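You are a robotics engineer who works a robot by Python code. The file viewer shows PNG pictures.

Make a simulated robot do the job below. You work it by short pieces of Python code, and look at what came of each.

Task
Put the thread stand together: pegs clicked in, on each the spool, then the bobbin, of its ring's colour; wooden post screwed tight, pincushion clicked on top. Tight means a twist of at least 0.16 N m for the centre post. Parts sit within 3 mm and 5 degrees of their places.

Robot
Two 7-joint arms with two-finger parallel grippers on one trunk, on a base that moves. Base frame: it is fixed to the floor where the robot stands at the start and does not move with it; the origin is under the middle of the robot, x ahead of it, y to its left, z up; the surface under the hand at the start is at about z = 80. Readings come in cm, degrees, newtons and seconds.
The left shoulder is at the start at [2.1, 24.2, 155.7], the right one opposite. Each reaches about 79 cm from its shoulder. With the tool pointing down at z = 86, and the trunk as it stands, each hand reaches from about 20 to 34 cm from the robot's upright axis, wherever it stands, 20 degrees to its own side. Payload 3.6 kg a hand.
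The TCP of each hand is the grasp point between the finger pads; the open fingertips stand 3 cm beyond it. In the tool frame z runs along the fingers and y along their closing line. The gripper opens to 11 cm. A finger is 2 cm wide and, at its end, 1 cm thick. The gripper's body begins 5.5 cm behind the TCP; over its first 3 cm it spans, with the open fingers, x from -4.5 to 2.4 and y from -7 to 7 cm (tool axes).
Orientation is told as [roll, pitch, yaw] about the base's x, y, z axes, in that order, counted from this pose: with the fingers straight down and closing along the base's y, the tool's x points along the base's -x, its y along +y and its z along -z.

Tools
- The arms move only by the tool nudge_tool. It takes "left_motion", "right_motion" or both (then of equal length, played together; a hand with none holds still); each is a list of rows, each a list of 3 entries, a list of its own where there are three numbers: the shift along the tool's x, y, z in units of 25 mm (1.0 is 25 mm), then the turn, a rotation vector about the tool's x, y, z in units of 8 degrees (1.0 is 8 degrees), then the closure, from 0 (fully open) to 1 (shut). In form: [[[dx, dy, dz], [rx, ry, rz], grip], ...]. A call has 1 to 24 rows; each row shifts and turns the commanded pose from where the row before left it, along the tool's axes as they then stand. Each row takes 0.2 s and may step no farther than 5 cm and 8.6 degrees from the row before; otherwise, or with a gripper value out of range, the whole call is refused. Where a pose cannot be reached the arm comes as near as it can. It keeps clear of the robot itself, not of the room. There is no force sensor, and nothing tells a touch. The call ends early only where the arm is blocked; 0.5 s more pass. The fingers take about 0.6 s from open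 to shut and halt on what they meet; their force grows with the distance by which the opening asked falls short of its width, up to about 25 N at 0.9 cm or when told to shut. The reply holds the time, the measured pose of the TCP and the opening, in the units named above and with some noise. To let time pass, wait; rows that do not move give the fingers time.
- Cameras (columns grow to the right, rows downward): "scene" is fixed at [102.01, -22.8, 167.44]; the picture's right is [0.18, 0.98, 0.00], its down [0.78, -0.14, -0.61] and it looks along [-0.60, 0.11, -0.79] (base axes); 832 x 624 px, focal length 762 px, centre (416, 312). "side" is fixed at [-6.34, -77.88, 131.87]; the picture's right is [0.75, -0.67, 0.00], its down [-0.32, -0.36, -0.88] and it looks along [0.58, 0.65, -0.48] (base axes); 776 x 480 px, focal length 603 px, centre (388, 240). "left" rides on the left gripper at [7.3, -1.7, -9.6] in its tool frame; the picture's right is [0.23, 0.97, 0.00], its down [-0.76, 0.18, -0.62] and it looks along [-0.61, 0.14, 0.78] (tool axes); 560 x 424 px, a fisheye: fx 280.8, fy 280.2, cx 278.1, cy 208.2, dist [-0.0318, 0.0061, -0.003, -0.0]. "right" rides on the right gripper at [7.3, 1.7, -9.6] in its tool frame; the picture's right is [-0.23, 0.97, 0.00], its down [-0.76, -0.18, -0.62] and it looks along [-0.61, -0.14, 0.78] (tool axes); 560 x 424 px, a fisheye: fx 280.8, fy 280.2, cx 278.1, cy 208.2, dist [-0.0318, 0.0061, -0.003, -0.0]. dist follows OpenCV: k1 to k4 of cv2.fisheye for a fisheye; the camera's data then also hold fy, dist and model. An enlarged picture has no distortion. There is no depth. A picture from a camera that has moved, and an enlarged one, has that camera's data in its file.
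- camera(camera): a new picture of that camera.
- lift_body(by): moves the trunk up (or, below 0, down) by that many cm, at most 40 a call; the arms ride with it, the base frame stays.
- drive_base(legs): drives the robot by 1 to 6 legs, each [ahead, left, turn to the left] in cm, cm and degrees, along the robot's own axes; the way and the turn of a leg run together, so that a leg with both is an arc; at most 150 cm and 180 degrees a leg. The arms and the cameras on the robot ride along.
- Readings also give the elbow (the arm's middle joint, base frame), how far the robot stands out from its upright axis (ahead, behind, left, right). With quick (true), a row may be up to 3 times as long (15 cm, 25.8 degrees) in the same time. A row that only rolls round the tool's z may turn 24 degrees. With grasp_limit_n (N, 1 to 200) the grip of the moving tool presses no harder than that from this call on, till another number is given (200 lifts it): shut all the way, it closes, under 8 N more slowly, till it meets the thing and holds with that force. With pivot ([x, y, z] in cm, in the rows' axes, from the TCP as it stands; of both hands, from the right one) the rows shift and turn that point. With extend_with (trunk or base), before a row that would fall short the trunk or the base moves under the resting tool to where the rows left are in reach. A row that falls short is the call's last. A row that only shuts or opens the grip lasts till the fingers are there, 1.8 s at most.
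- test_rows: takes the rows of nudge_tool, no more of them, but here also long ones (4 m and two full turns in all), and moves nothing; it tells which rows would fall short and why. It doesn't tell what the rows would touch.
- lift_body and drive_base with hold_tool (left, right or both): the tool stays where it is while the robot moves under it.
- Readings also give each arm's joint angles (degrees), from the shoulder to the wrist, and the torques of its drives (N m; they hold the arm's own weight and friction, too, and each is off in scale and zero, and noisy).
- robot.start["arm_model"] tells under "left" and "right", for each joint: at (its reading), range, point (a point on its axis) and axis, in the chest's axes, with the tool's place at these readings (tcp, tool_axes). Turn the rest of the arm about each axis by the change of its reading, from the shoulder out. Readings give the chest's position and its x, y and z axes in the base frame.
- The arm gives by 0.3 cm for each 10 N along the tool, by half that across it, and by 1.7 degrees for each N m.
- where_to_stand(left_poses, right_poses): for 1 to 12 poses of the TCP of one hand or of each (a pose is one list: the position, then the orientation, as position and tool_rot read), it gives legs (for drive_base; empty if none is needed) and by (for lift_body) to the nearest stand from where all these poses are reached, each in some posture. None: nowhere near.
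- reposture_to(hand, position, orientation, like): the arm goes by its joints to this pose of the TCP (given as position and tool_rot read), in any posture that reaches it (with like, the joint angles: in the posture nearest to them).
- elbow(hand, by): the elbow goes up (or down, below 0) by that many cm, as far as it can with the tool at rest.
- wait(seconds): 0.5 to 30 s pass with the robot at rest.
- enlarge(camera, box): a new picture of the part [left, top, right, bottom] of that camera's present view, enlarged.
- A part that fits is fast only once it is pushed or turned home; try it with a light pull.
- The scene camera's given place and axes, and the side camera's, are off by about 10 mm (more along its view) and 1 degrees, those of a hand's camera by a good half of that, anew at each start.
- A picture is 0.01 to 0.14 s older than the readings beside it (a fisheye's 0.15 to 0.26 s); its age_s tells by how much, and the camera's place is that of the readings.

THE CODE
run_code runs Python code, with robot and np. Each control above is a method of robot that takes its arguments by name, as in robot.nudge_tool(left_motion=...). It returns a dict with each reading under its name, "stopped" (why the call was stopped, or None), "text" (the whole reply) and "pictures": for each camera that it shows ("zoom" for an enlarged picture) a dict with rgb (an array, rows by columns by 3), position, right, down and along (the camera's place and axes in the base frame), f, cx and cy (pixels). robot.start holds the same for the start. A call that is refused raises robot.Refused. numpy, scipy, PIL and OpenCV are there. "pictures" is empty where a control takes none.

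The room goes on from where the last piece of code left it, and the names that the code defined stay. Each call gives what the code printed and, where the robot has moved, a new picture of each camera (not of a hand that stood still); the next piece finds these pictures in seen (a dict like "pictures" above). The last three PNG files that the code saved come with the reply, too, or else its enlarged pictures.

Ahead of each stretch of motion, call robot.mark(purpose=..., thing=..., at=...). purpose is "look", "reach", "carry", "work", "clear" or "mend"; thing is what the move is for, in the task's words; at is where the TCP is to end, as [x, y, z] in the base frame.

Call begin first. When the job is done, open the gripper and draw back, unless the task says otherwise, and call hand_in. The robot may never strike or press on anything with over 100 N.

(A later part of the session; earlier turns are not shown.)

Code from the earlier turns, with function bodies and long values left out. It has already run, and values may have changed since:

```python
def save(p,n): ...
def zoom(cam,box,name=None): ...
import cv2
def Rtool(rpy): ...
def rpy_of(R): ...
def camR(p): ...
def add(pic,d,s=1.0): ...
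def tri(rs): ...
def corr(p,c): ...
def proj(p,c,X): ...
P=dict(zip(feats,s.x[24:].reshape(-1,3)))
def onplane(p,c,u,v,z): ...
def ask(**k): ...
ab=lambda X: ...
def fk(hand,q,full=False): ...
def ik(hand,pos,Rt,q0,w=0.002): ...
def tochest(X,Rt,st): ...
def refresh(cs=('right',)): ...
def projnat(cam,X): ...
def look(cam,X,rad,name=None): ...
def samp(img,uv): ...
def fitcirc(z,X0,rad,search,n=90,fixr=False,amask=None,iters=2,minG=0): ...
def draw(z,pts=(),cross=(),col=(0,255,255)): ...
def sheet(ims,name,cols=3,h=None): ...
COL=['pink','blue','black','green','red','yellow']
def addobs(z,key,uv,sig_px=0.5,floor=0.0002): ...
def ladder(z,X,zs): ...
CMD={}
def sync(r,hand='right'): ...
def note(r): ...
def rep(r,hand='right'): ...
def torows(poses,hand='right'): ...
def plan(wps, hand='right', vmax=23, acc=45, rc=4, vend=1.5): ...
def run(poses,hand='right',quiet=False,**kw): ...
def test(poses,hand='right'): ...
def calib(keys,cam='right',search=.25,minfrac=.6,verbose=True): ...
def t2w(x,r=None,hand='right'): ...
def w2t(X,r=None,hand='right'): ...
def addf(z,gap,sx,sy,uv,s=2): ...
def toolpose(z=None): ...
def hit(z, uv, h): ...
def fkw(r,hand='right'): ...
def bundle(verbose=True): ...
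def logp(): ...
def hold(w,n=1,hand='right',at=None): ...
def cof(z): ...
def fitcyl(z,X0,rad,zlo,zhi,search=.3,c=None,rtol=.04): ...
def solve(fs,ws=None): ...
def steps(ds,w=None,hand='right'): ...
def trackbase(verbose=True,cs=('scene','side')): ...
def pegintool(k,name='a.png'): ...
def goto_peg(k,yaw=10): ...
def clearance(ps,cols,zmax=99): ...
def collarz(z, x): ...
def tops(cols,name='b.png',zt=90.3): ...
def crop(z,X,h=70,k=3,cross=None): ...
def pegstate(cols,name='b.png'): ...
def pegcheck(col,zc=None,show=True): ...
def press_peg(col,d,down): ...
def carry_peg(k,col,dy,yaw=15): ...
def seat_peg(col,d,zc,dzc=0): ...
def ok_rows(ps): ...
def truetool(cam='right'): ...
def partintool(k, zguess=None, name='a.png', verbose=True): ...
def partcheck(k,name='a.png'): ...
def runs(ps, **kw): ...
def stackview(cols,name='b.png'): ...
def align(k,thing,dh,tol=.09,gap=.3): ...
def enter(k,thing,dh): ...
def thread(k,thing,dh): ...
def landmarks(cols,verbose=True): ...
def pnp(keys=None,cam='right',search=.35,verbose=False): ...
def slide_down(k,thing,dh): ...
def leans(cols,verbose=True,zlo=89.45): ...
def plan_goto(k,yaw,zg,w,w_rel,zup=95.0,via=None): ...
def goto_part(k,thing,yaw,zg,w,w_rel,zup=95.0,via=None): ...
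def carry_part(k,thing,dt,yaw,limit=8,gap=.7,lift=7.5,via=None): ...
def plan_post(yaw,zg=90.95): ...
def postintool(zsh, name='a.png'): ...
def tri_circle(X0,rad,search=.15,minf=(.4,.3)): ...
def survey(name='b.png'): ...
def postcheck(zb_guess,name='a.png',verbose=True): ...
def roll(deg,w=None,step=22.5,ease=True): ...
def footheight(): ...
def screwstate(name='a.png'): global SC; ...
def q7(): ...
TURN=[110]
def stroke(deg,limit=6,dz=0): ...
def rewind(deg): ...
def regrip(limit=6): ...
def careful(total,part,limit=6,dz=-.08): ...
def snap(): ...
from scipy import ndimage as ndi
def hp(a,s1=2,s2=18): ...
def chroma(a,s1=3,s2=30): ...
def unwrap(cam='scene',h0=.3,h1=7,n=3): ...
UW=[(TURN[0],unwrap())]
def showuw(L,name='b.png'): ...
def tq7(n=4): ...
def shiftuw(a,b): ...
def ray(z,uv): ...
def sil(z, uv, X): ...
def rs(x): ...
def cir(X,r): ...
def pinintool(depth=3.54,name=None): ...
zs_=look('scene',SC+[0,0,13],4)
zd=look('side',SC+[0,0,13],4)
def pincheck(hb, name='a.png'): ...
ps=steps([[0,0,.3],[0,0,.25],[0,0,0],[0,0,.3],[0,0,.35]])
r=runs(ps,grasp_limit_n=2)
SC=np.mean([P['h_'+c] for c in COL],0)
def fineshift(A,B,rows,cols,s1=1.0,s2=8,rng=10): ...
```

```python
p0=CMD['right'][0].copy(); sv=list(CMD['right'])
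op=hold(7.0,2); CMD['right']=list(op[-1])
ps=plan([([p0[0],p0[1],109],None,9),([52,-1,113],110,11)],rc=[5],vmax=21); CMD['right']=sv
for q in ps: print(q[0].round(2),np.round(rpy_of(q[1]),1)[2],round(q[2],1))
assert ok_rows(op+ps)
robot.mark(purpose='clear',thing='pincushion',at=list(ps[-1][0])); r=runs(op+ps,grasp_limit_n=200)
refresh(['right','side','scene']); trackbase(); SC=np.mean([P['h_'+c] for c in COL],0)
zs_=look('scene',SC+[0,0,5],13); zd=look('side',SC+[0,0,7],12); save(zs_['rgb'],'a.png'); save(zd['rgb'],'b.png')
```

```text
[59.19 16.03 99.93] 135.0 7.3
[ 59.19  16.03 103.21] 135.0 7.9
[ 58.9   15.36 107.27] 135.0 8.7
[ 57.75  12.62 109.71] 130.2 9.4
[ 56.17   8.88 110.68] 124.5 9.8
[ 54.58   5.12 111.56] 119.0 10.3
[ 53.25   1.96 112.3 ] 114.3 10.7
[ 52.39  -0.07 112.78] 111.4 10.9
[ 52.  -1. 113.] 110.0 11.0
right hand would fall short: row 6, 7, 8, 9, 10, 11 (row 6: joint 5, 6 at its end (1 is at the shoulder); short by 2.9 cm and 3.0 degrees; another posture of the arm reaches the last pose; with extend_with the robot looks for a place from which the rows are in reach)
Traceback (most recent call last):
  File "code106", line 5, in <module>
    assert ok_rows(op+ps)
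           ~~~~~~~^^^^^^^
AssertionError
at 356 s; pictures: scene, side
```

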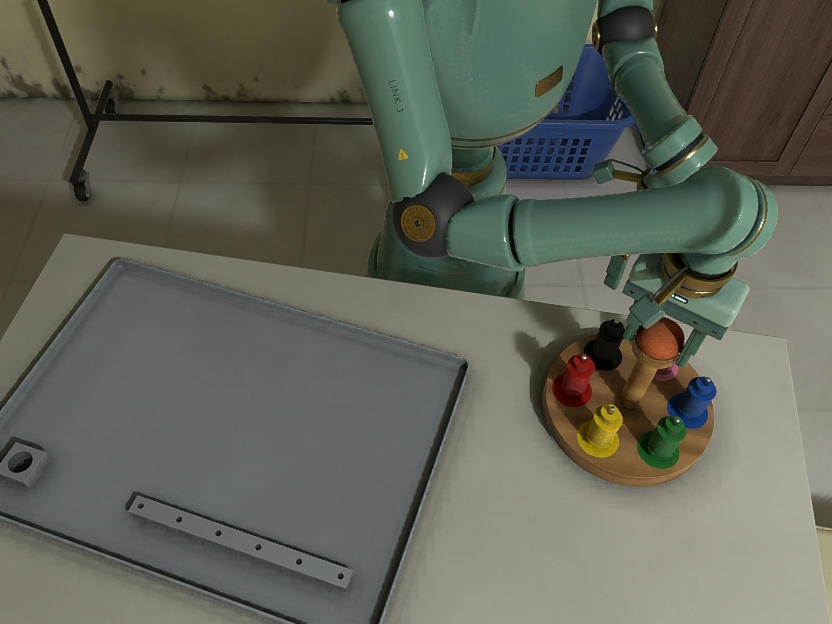

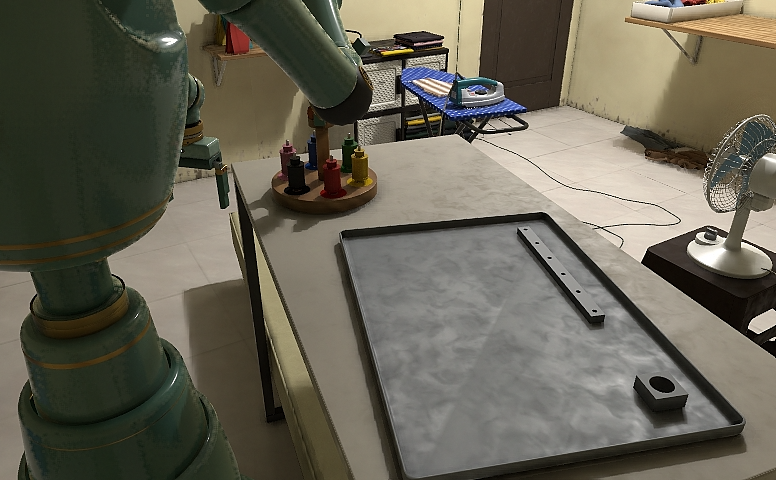

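```python
good=None
for top,end,yw in((105,[60,-4,103.5],112),(104.5,[61,-4,102.5],112),(104,[61,-4,101],112)):
    sv=list(CMD['right']); op=hold(7.0,2); CMD['right']=list(op[-1])
    ps=plan([([p0[0],p0[1],top],None,9),(end,yw,11)],rc=[2.5],vmax=21); CMD['right']=sv
    if ok_rows(op+ps): good=op+ps; break
for q in good: print(q[0].round(2),np.round(rpy_of(q[1]),1)[2],round(q[2],1))
robot.mark(purpose='clear',thing='pincushion',at=list(good[-1][0])); r=runs(good,grasp_limit_n=200)
refresh(['right','side','scene']); trackbase(); SC=np.mean([P['h_'+c] for c in COL],0)
zs_=look('scene',SC+[0,0,5],13); zd=look('side',SC+[0,0,7],12); save(zs_['rgb'],'a.png'); save(zd['rgb'],'b.png')
```

```text
[59.19 16.03 98.43] 135.0 7.0
[59.19 16.03 98.43] 135.0 7.0
[59.19 16.03 99.77] 135.0 7.4
[ 59.19  16.02 102.66] 135.0 8.3
[ 59.28  13.69 104.82] 132.3 9.2
[ 59.44   9.8  104.53] 127.8 9.6
[ 59.6    5.91 104.24] 123.4 10.0
[ 59.75   2.05 103.95] 119.0 10.4
[ 59.88  -1.03 103.72] 115.4 10.7
[ 59.96  -3.04 103.57] 113.1 10.9
[ 60.   -4.  103.5] 112.0 11.0
t 359.0 pos [ 59.76  -4.07 103.42] rot [0.0, 0.3, 112.3] gap 11.02 | meas-cmd [-0.24 -0.07 -0.08] | q [18.3, 46.4, -4.7, 116.0, 159.5, 164.4, 52.5] elb [44.34, -25.51, 110.48] chest 130.75 stopped None
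base shift [ 0.223 -0.18   0.263] n 9 maxres 0.017
at 359 s; pictures: scene, right, side, a.png, b.png
```

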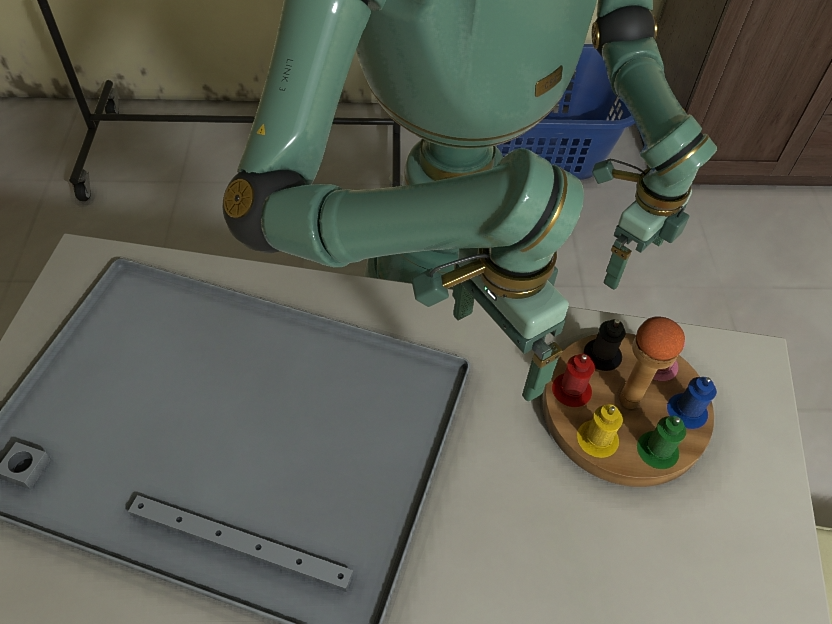

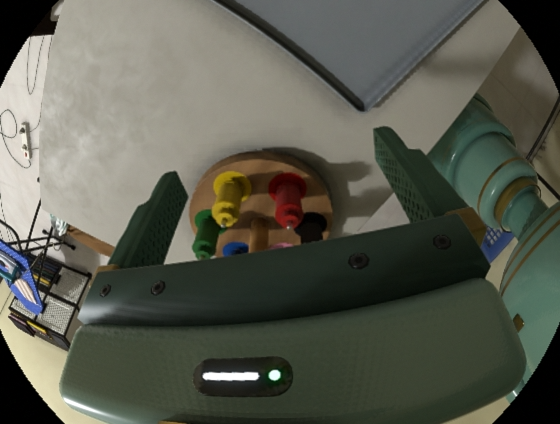

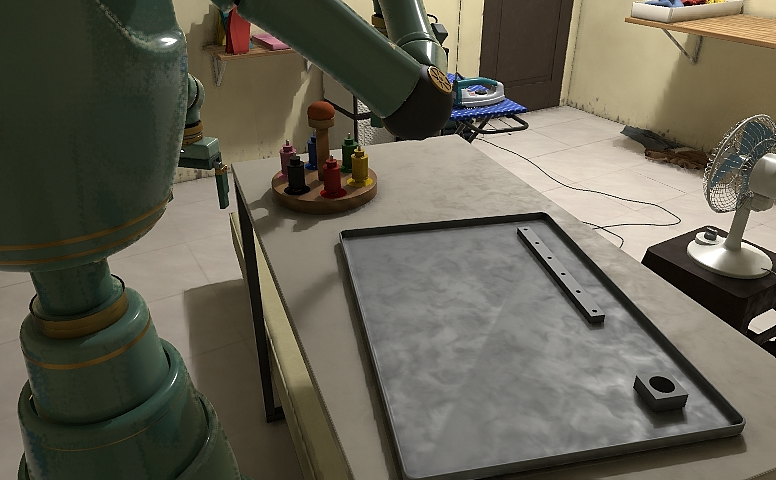

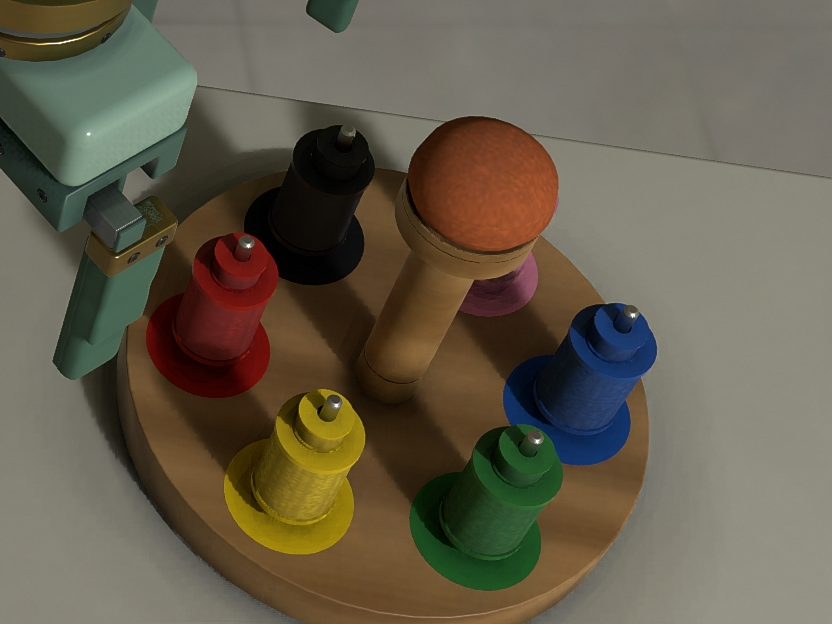

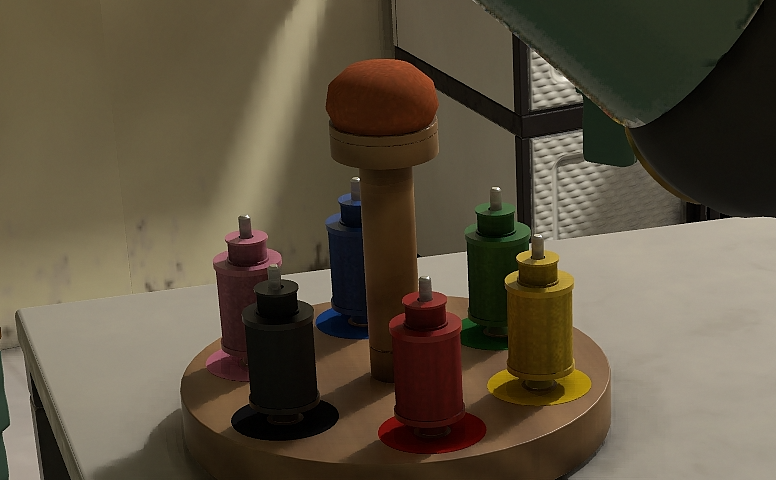

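```python
r=robot.wait(seconds=2); note(r); refresh(['right','side','scene']); trackbase(); SC=np.mean([P['h_'+c] for c in COL],0); ims=[]
for c in COL:
    H=P['h_'+c]
    try:
        U_,fu,rs_=tri_circle(H+[0,0,6.68],1.05); T_,ft,rt=tri_circle(H+[0,0,5.5],1.7); print(c,'bobbin top',U_-H,fu,'spool top',T_-H,ft)
    except Exception as e: print(c,'not seen by both',type(e).__name__)
    z=look('side',H+[0,0,4],3); z2=dict(z); z2['rgb']=draw(z,np.vstack([proj(z,cof(z),cir(H+[0,0,6.68],1.05)[::2]),proj(z,cof(z),cir(H+[0,0,5.5],1.7)[::2])])); ims.append(cv2.resize(crop(z2,H+[0,0,4.2],210,1,[]),(420,420)))
zs_=look('scene',SC+[0,0,11.5],3.5); zd=look('side',SC+[0,0,11.5],3.5); rr=[]
for z,azm in((zs_,-45),(zd,-125)):
    f=fitcirc(z,SC+[0,0,11.53],2.6,.15,fixr=True,iters=3,n=180,amask=lambda t:np.cos(t-np.radians(azm))>.1); o,_=corr(z,cof(z)); d=f['X']-o; rr.append((o,d/np.linalg.norm(d)))
    z2=dict(z); z2['rgb']=draw(z,np.vstack([proj(z,cof(z),cir(SC+[0,0,h],2.6)) for h in(11.53,13.13)])); ims.append(cv2.resize(crop(z2,SC+[0,0,12.5],210,1,[]),(420,420)))
print('pincushion underside',tri(rr)-SC,'foot',footheight()[0])
sheet(ims,'a.png',4); UW.append((TURN[0],unwrap(n=4))); showuw(UW[2:])
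```

```text
base shift [ 0.226 -0.181  0.242] n 11 maxres 0.017
pink bobbin top [-0.105 -0.102  6.721] [np.float64(0.32), np.float64(0.7)] spool top [-0.025  0.038  5.464] [np.float64(0.34), np.float64(0.52)]
blue bobbin top [0.067 0.026 6.697] [np.float64(0.67), np.float64(0.51)] spool top [0.037 0.111 5.493] [np.float64(0.67), np.float64(0.46)]
black bobbin top [0.097 0.052 6.721] [np.float64(0.58), np.float64(0.56)] spool top [ 0.037 -0.025  5.518] [np.float64(0.72), np.float64(0.49)]
green bobbin top [-0.017  0.068  6.705] [np.float64(0.8), np.float64(0.67)] spool top [0.052 0.039 5.508] [np.float64(0.73), np.float64(0.62)]
red bobbin top [-0.051  0.04   6.747] [np.float64(0.62), np.float64(0.74)] spool top [-0.057  0.066  5.543] [np.float64(0.8), np.float64(0.62)]
yellow bobbin top [ 0.031 -0.06   6.742] [np.float64(0.8), np.float64(0.71)] spool top [ 0.117 -0.036  5.529] [np.float64(0.76), np.float64(0.59)]
pincushion underside [-0.008  0.025 11.531] foot 0.029034244537076925
at 361 s; pictures: scene, side, a.png, b.png
```

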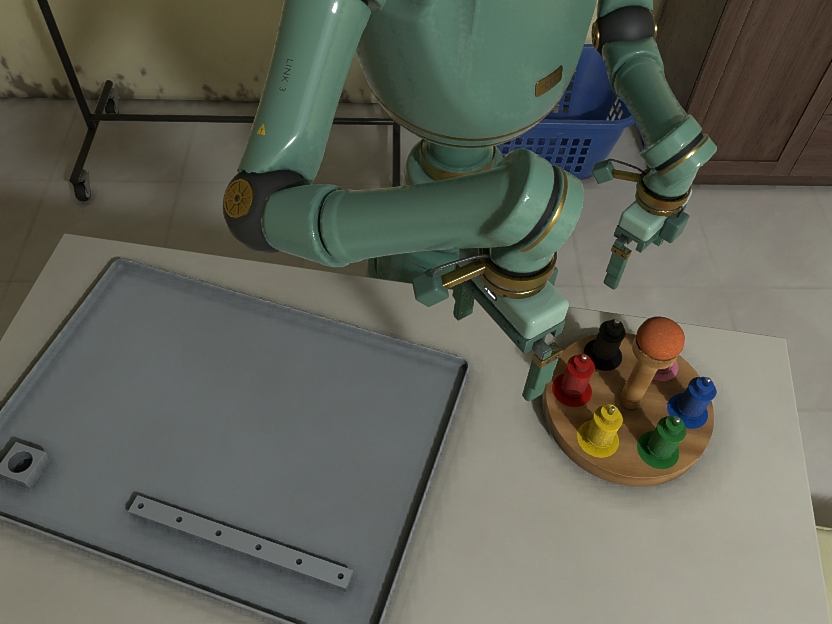

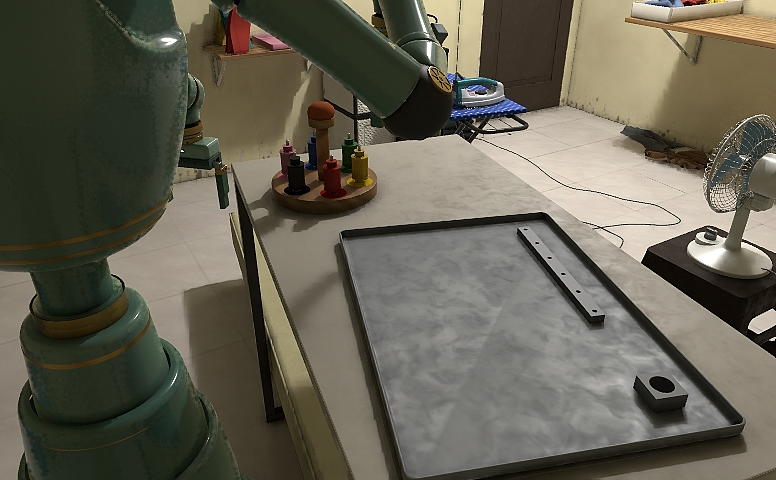

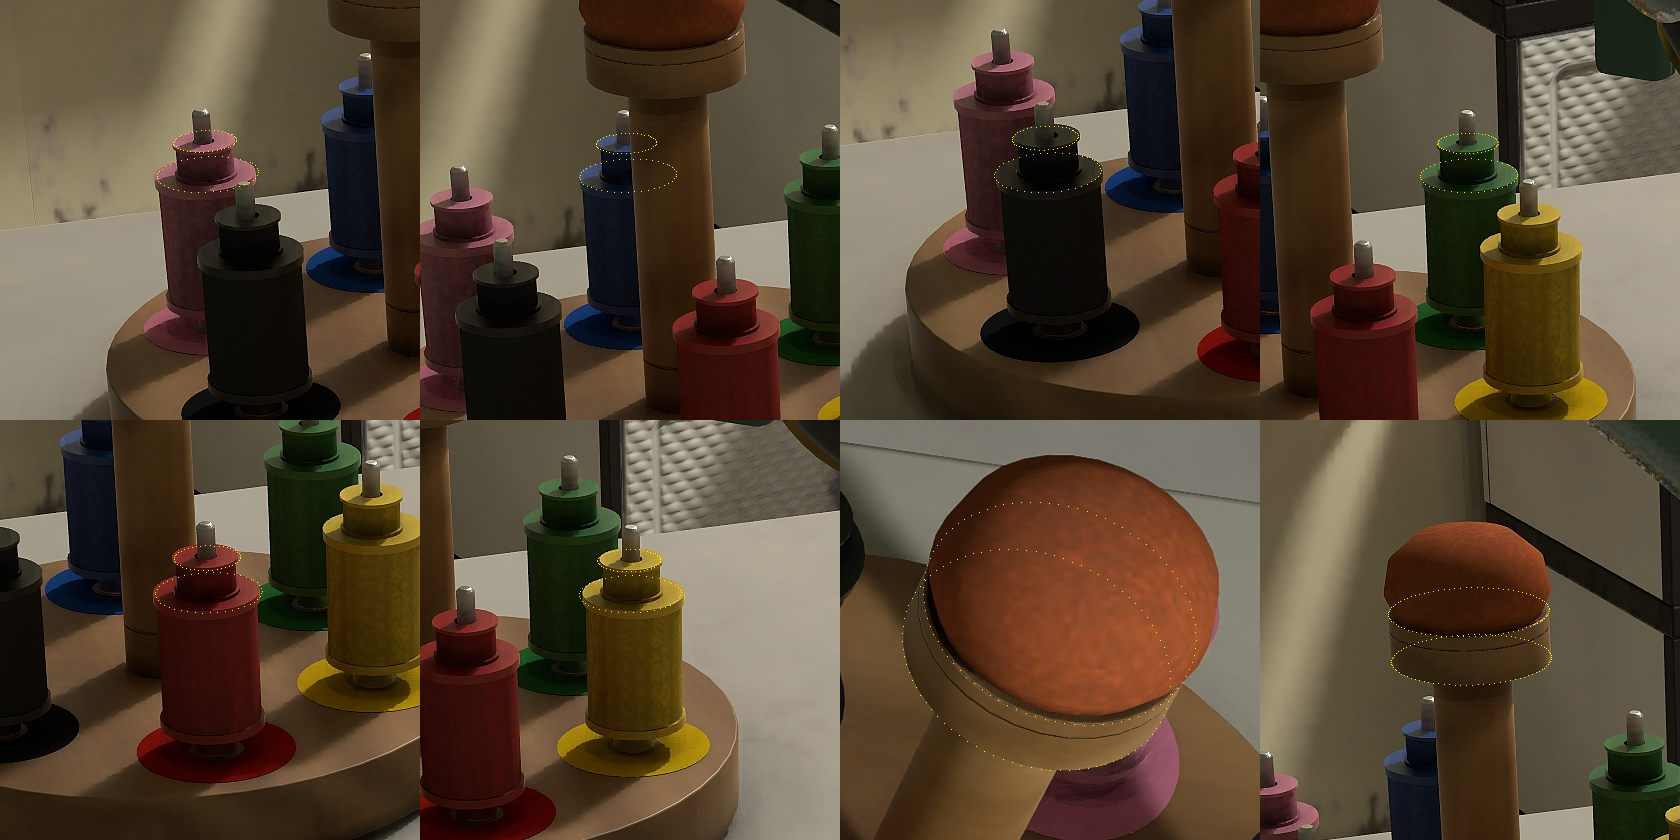

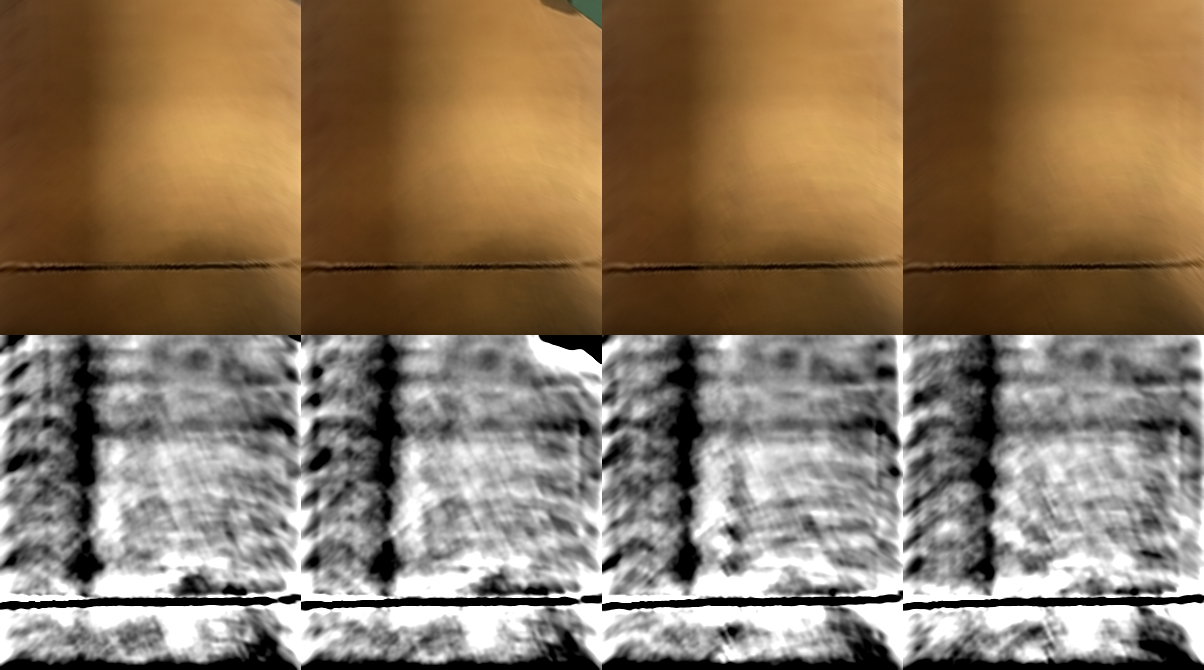

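Request:
hand_in()

```text
Handed in.
```

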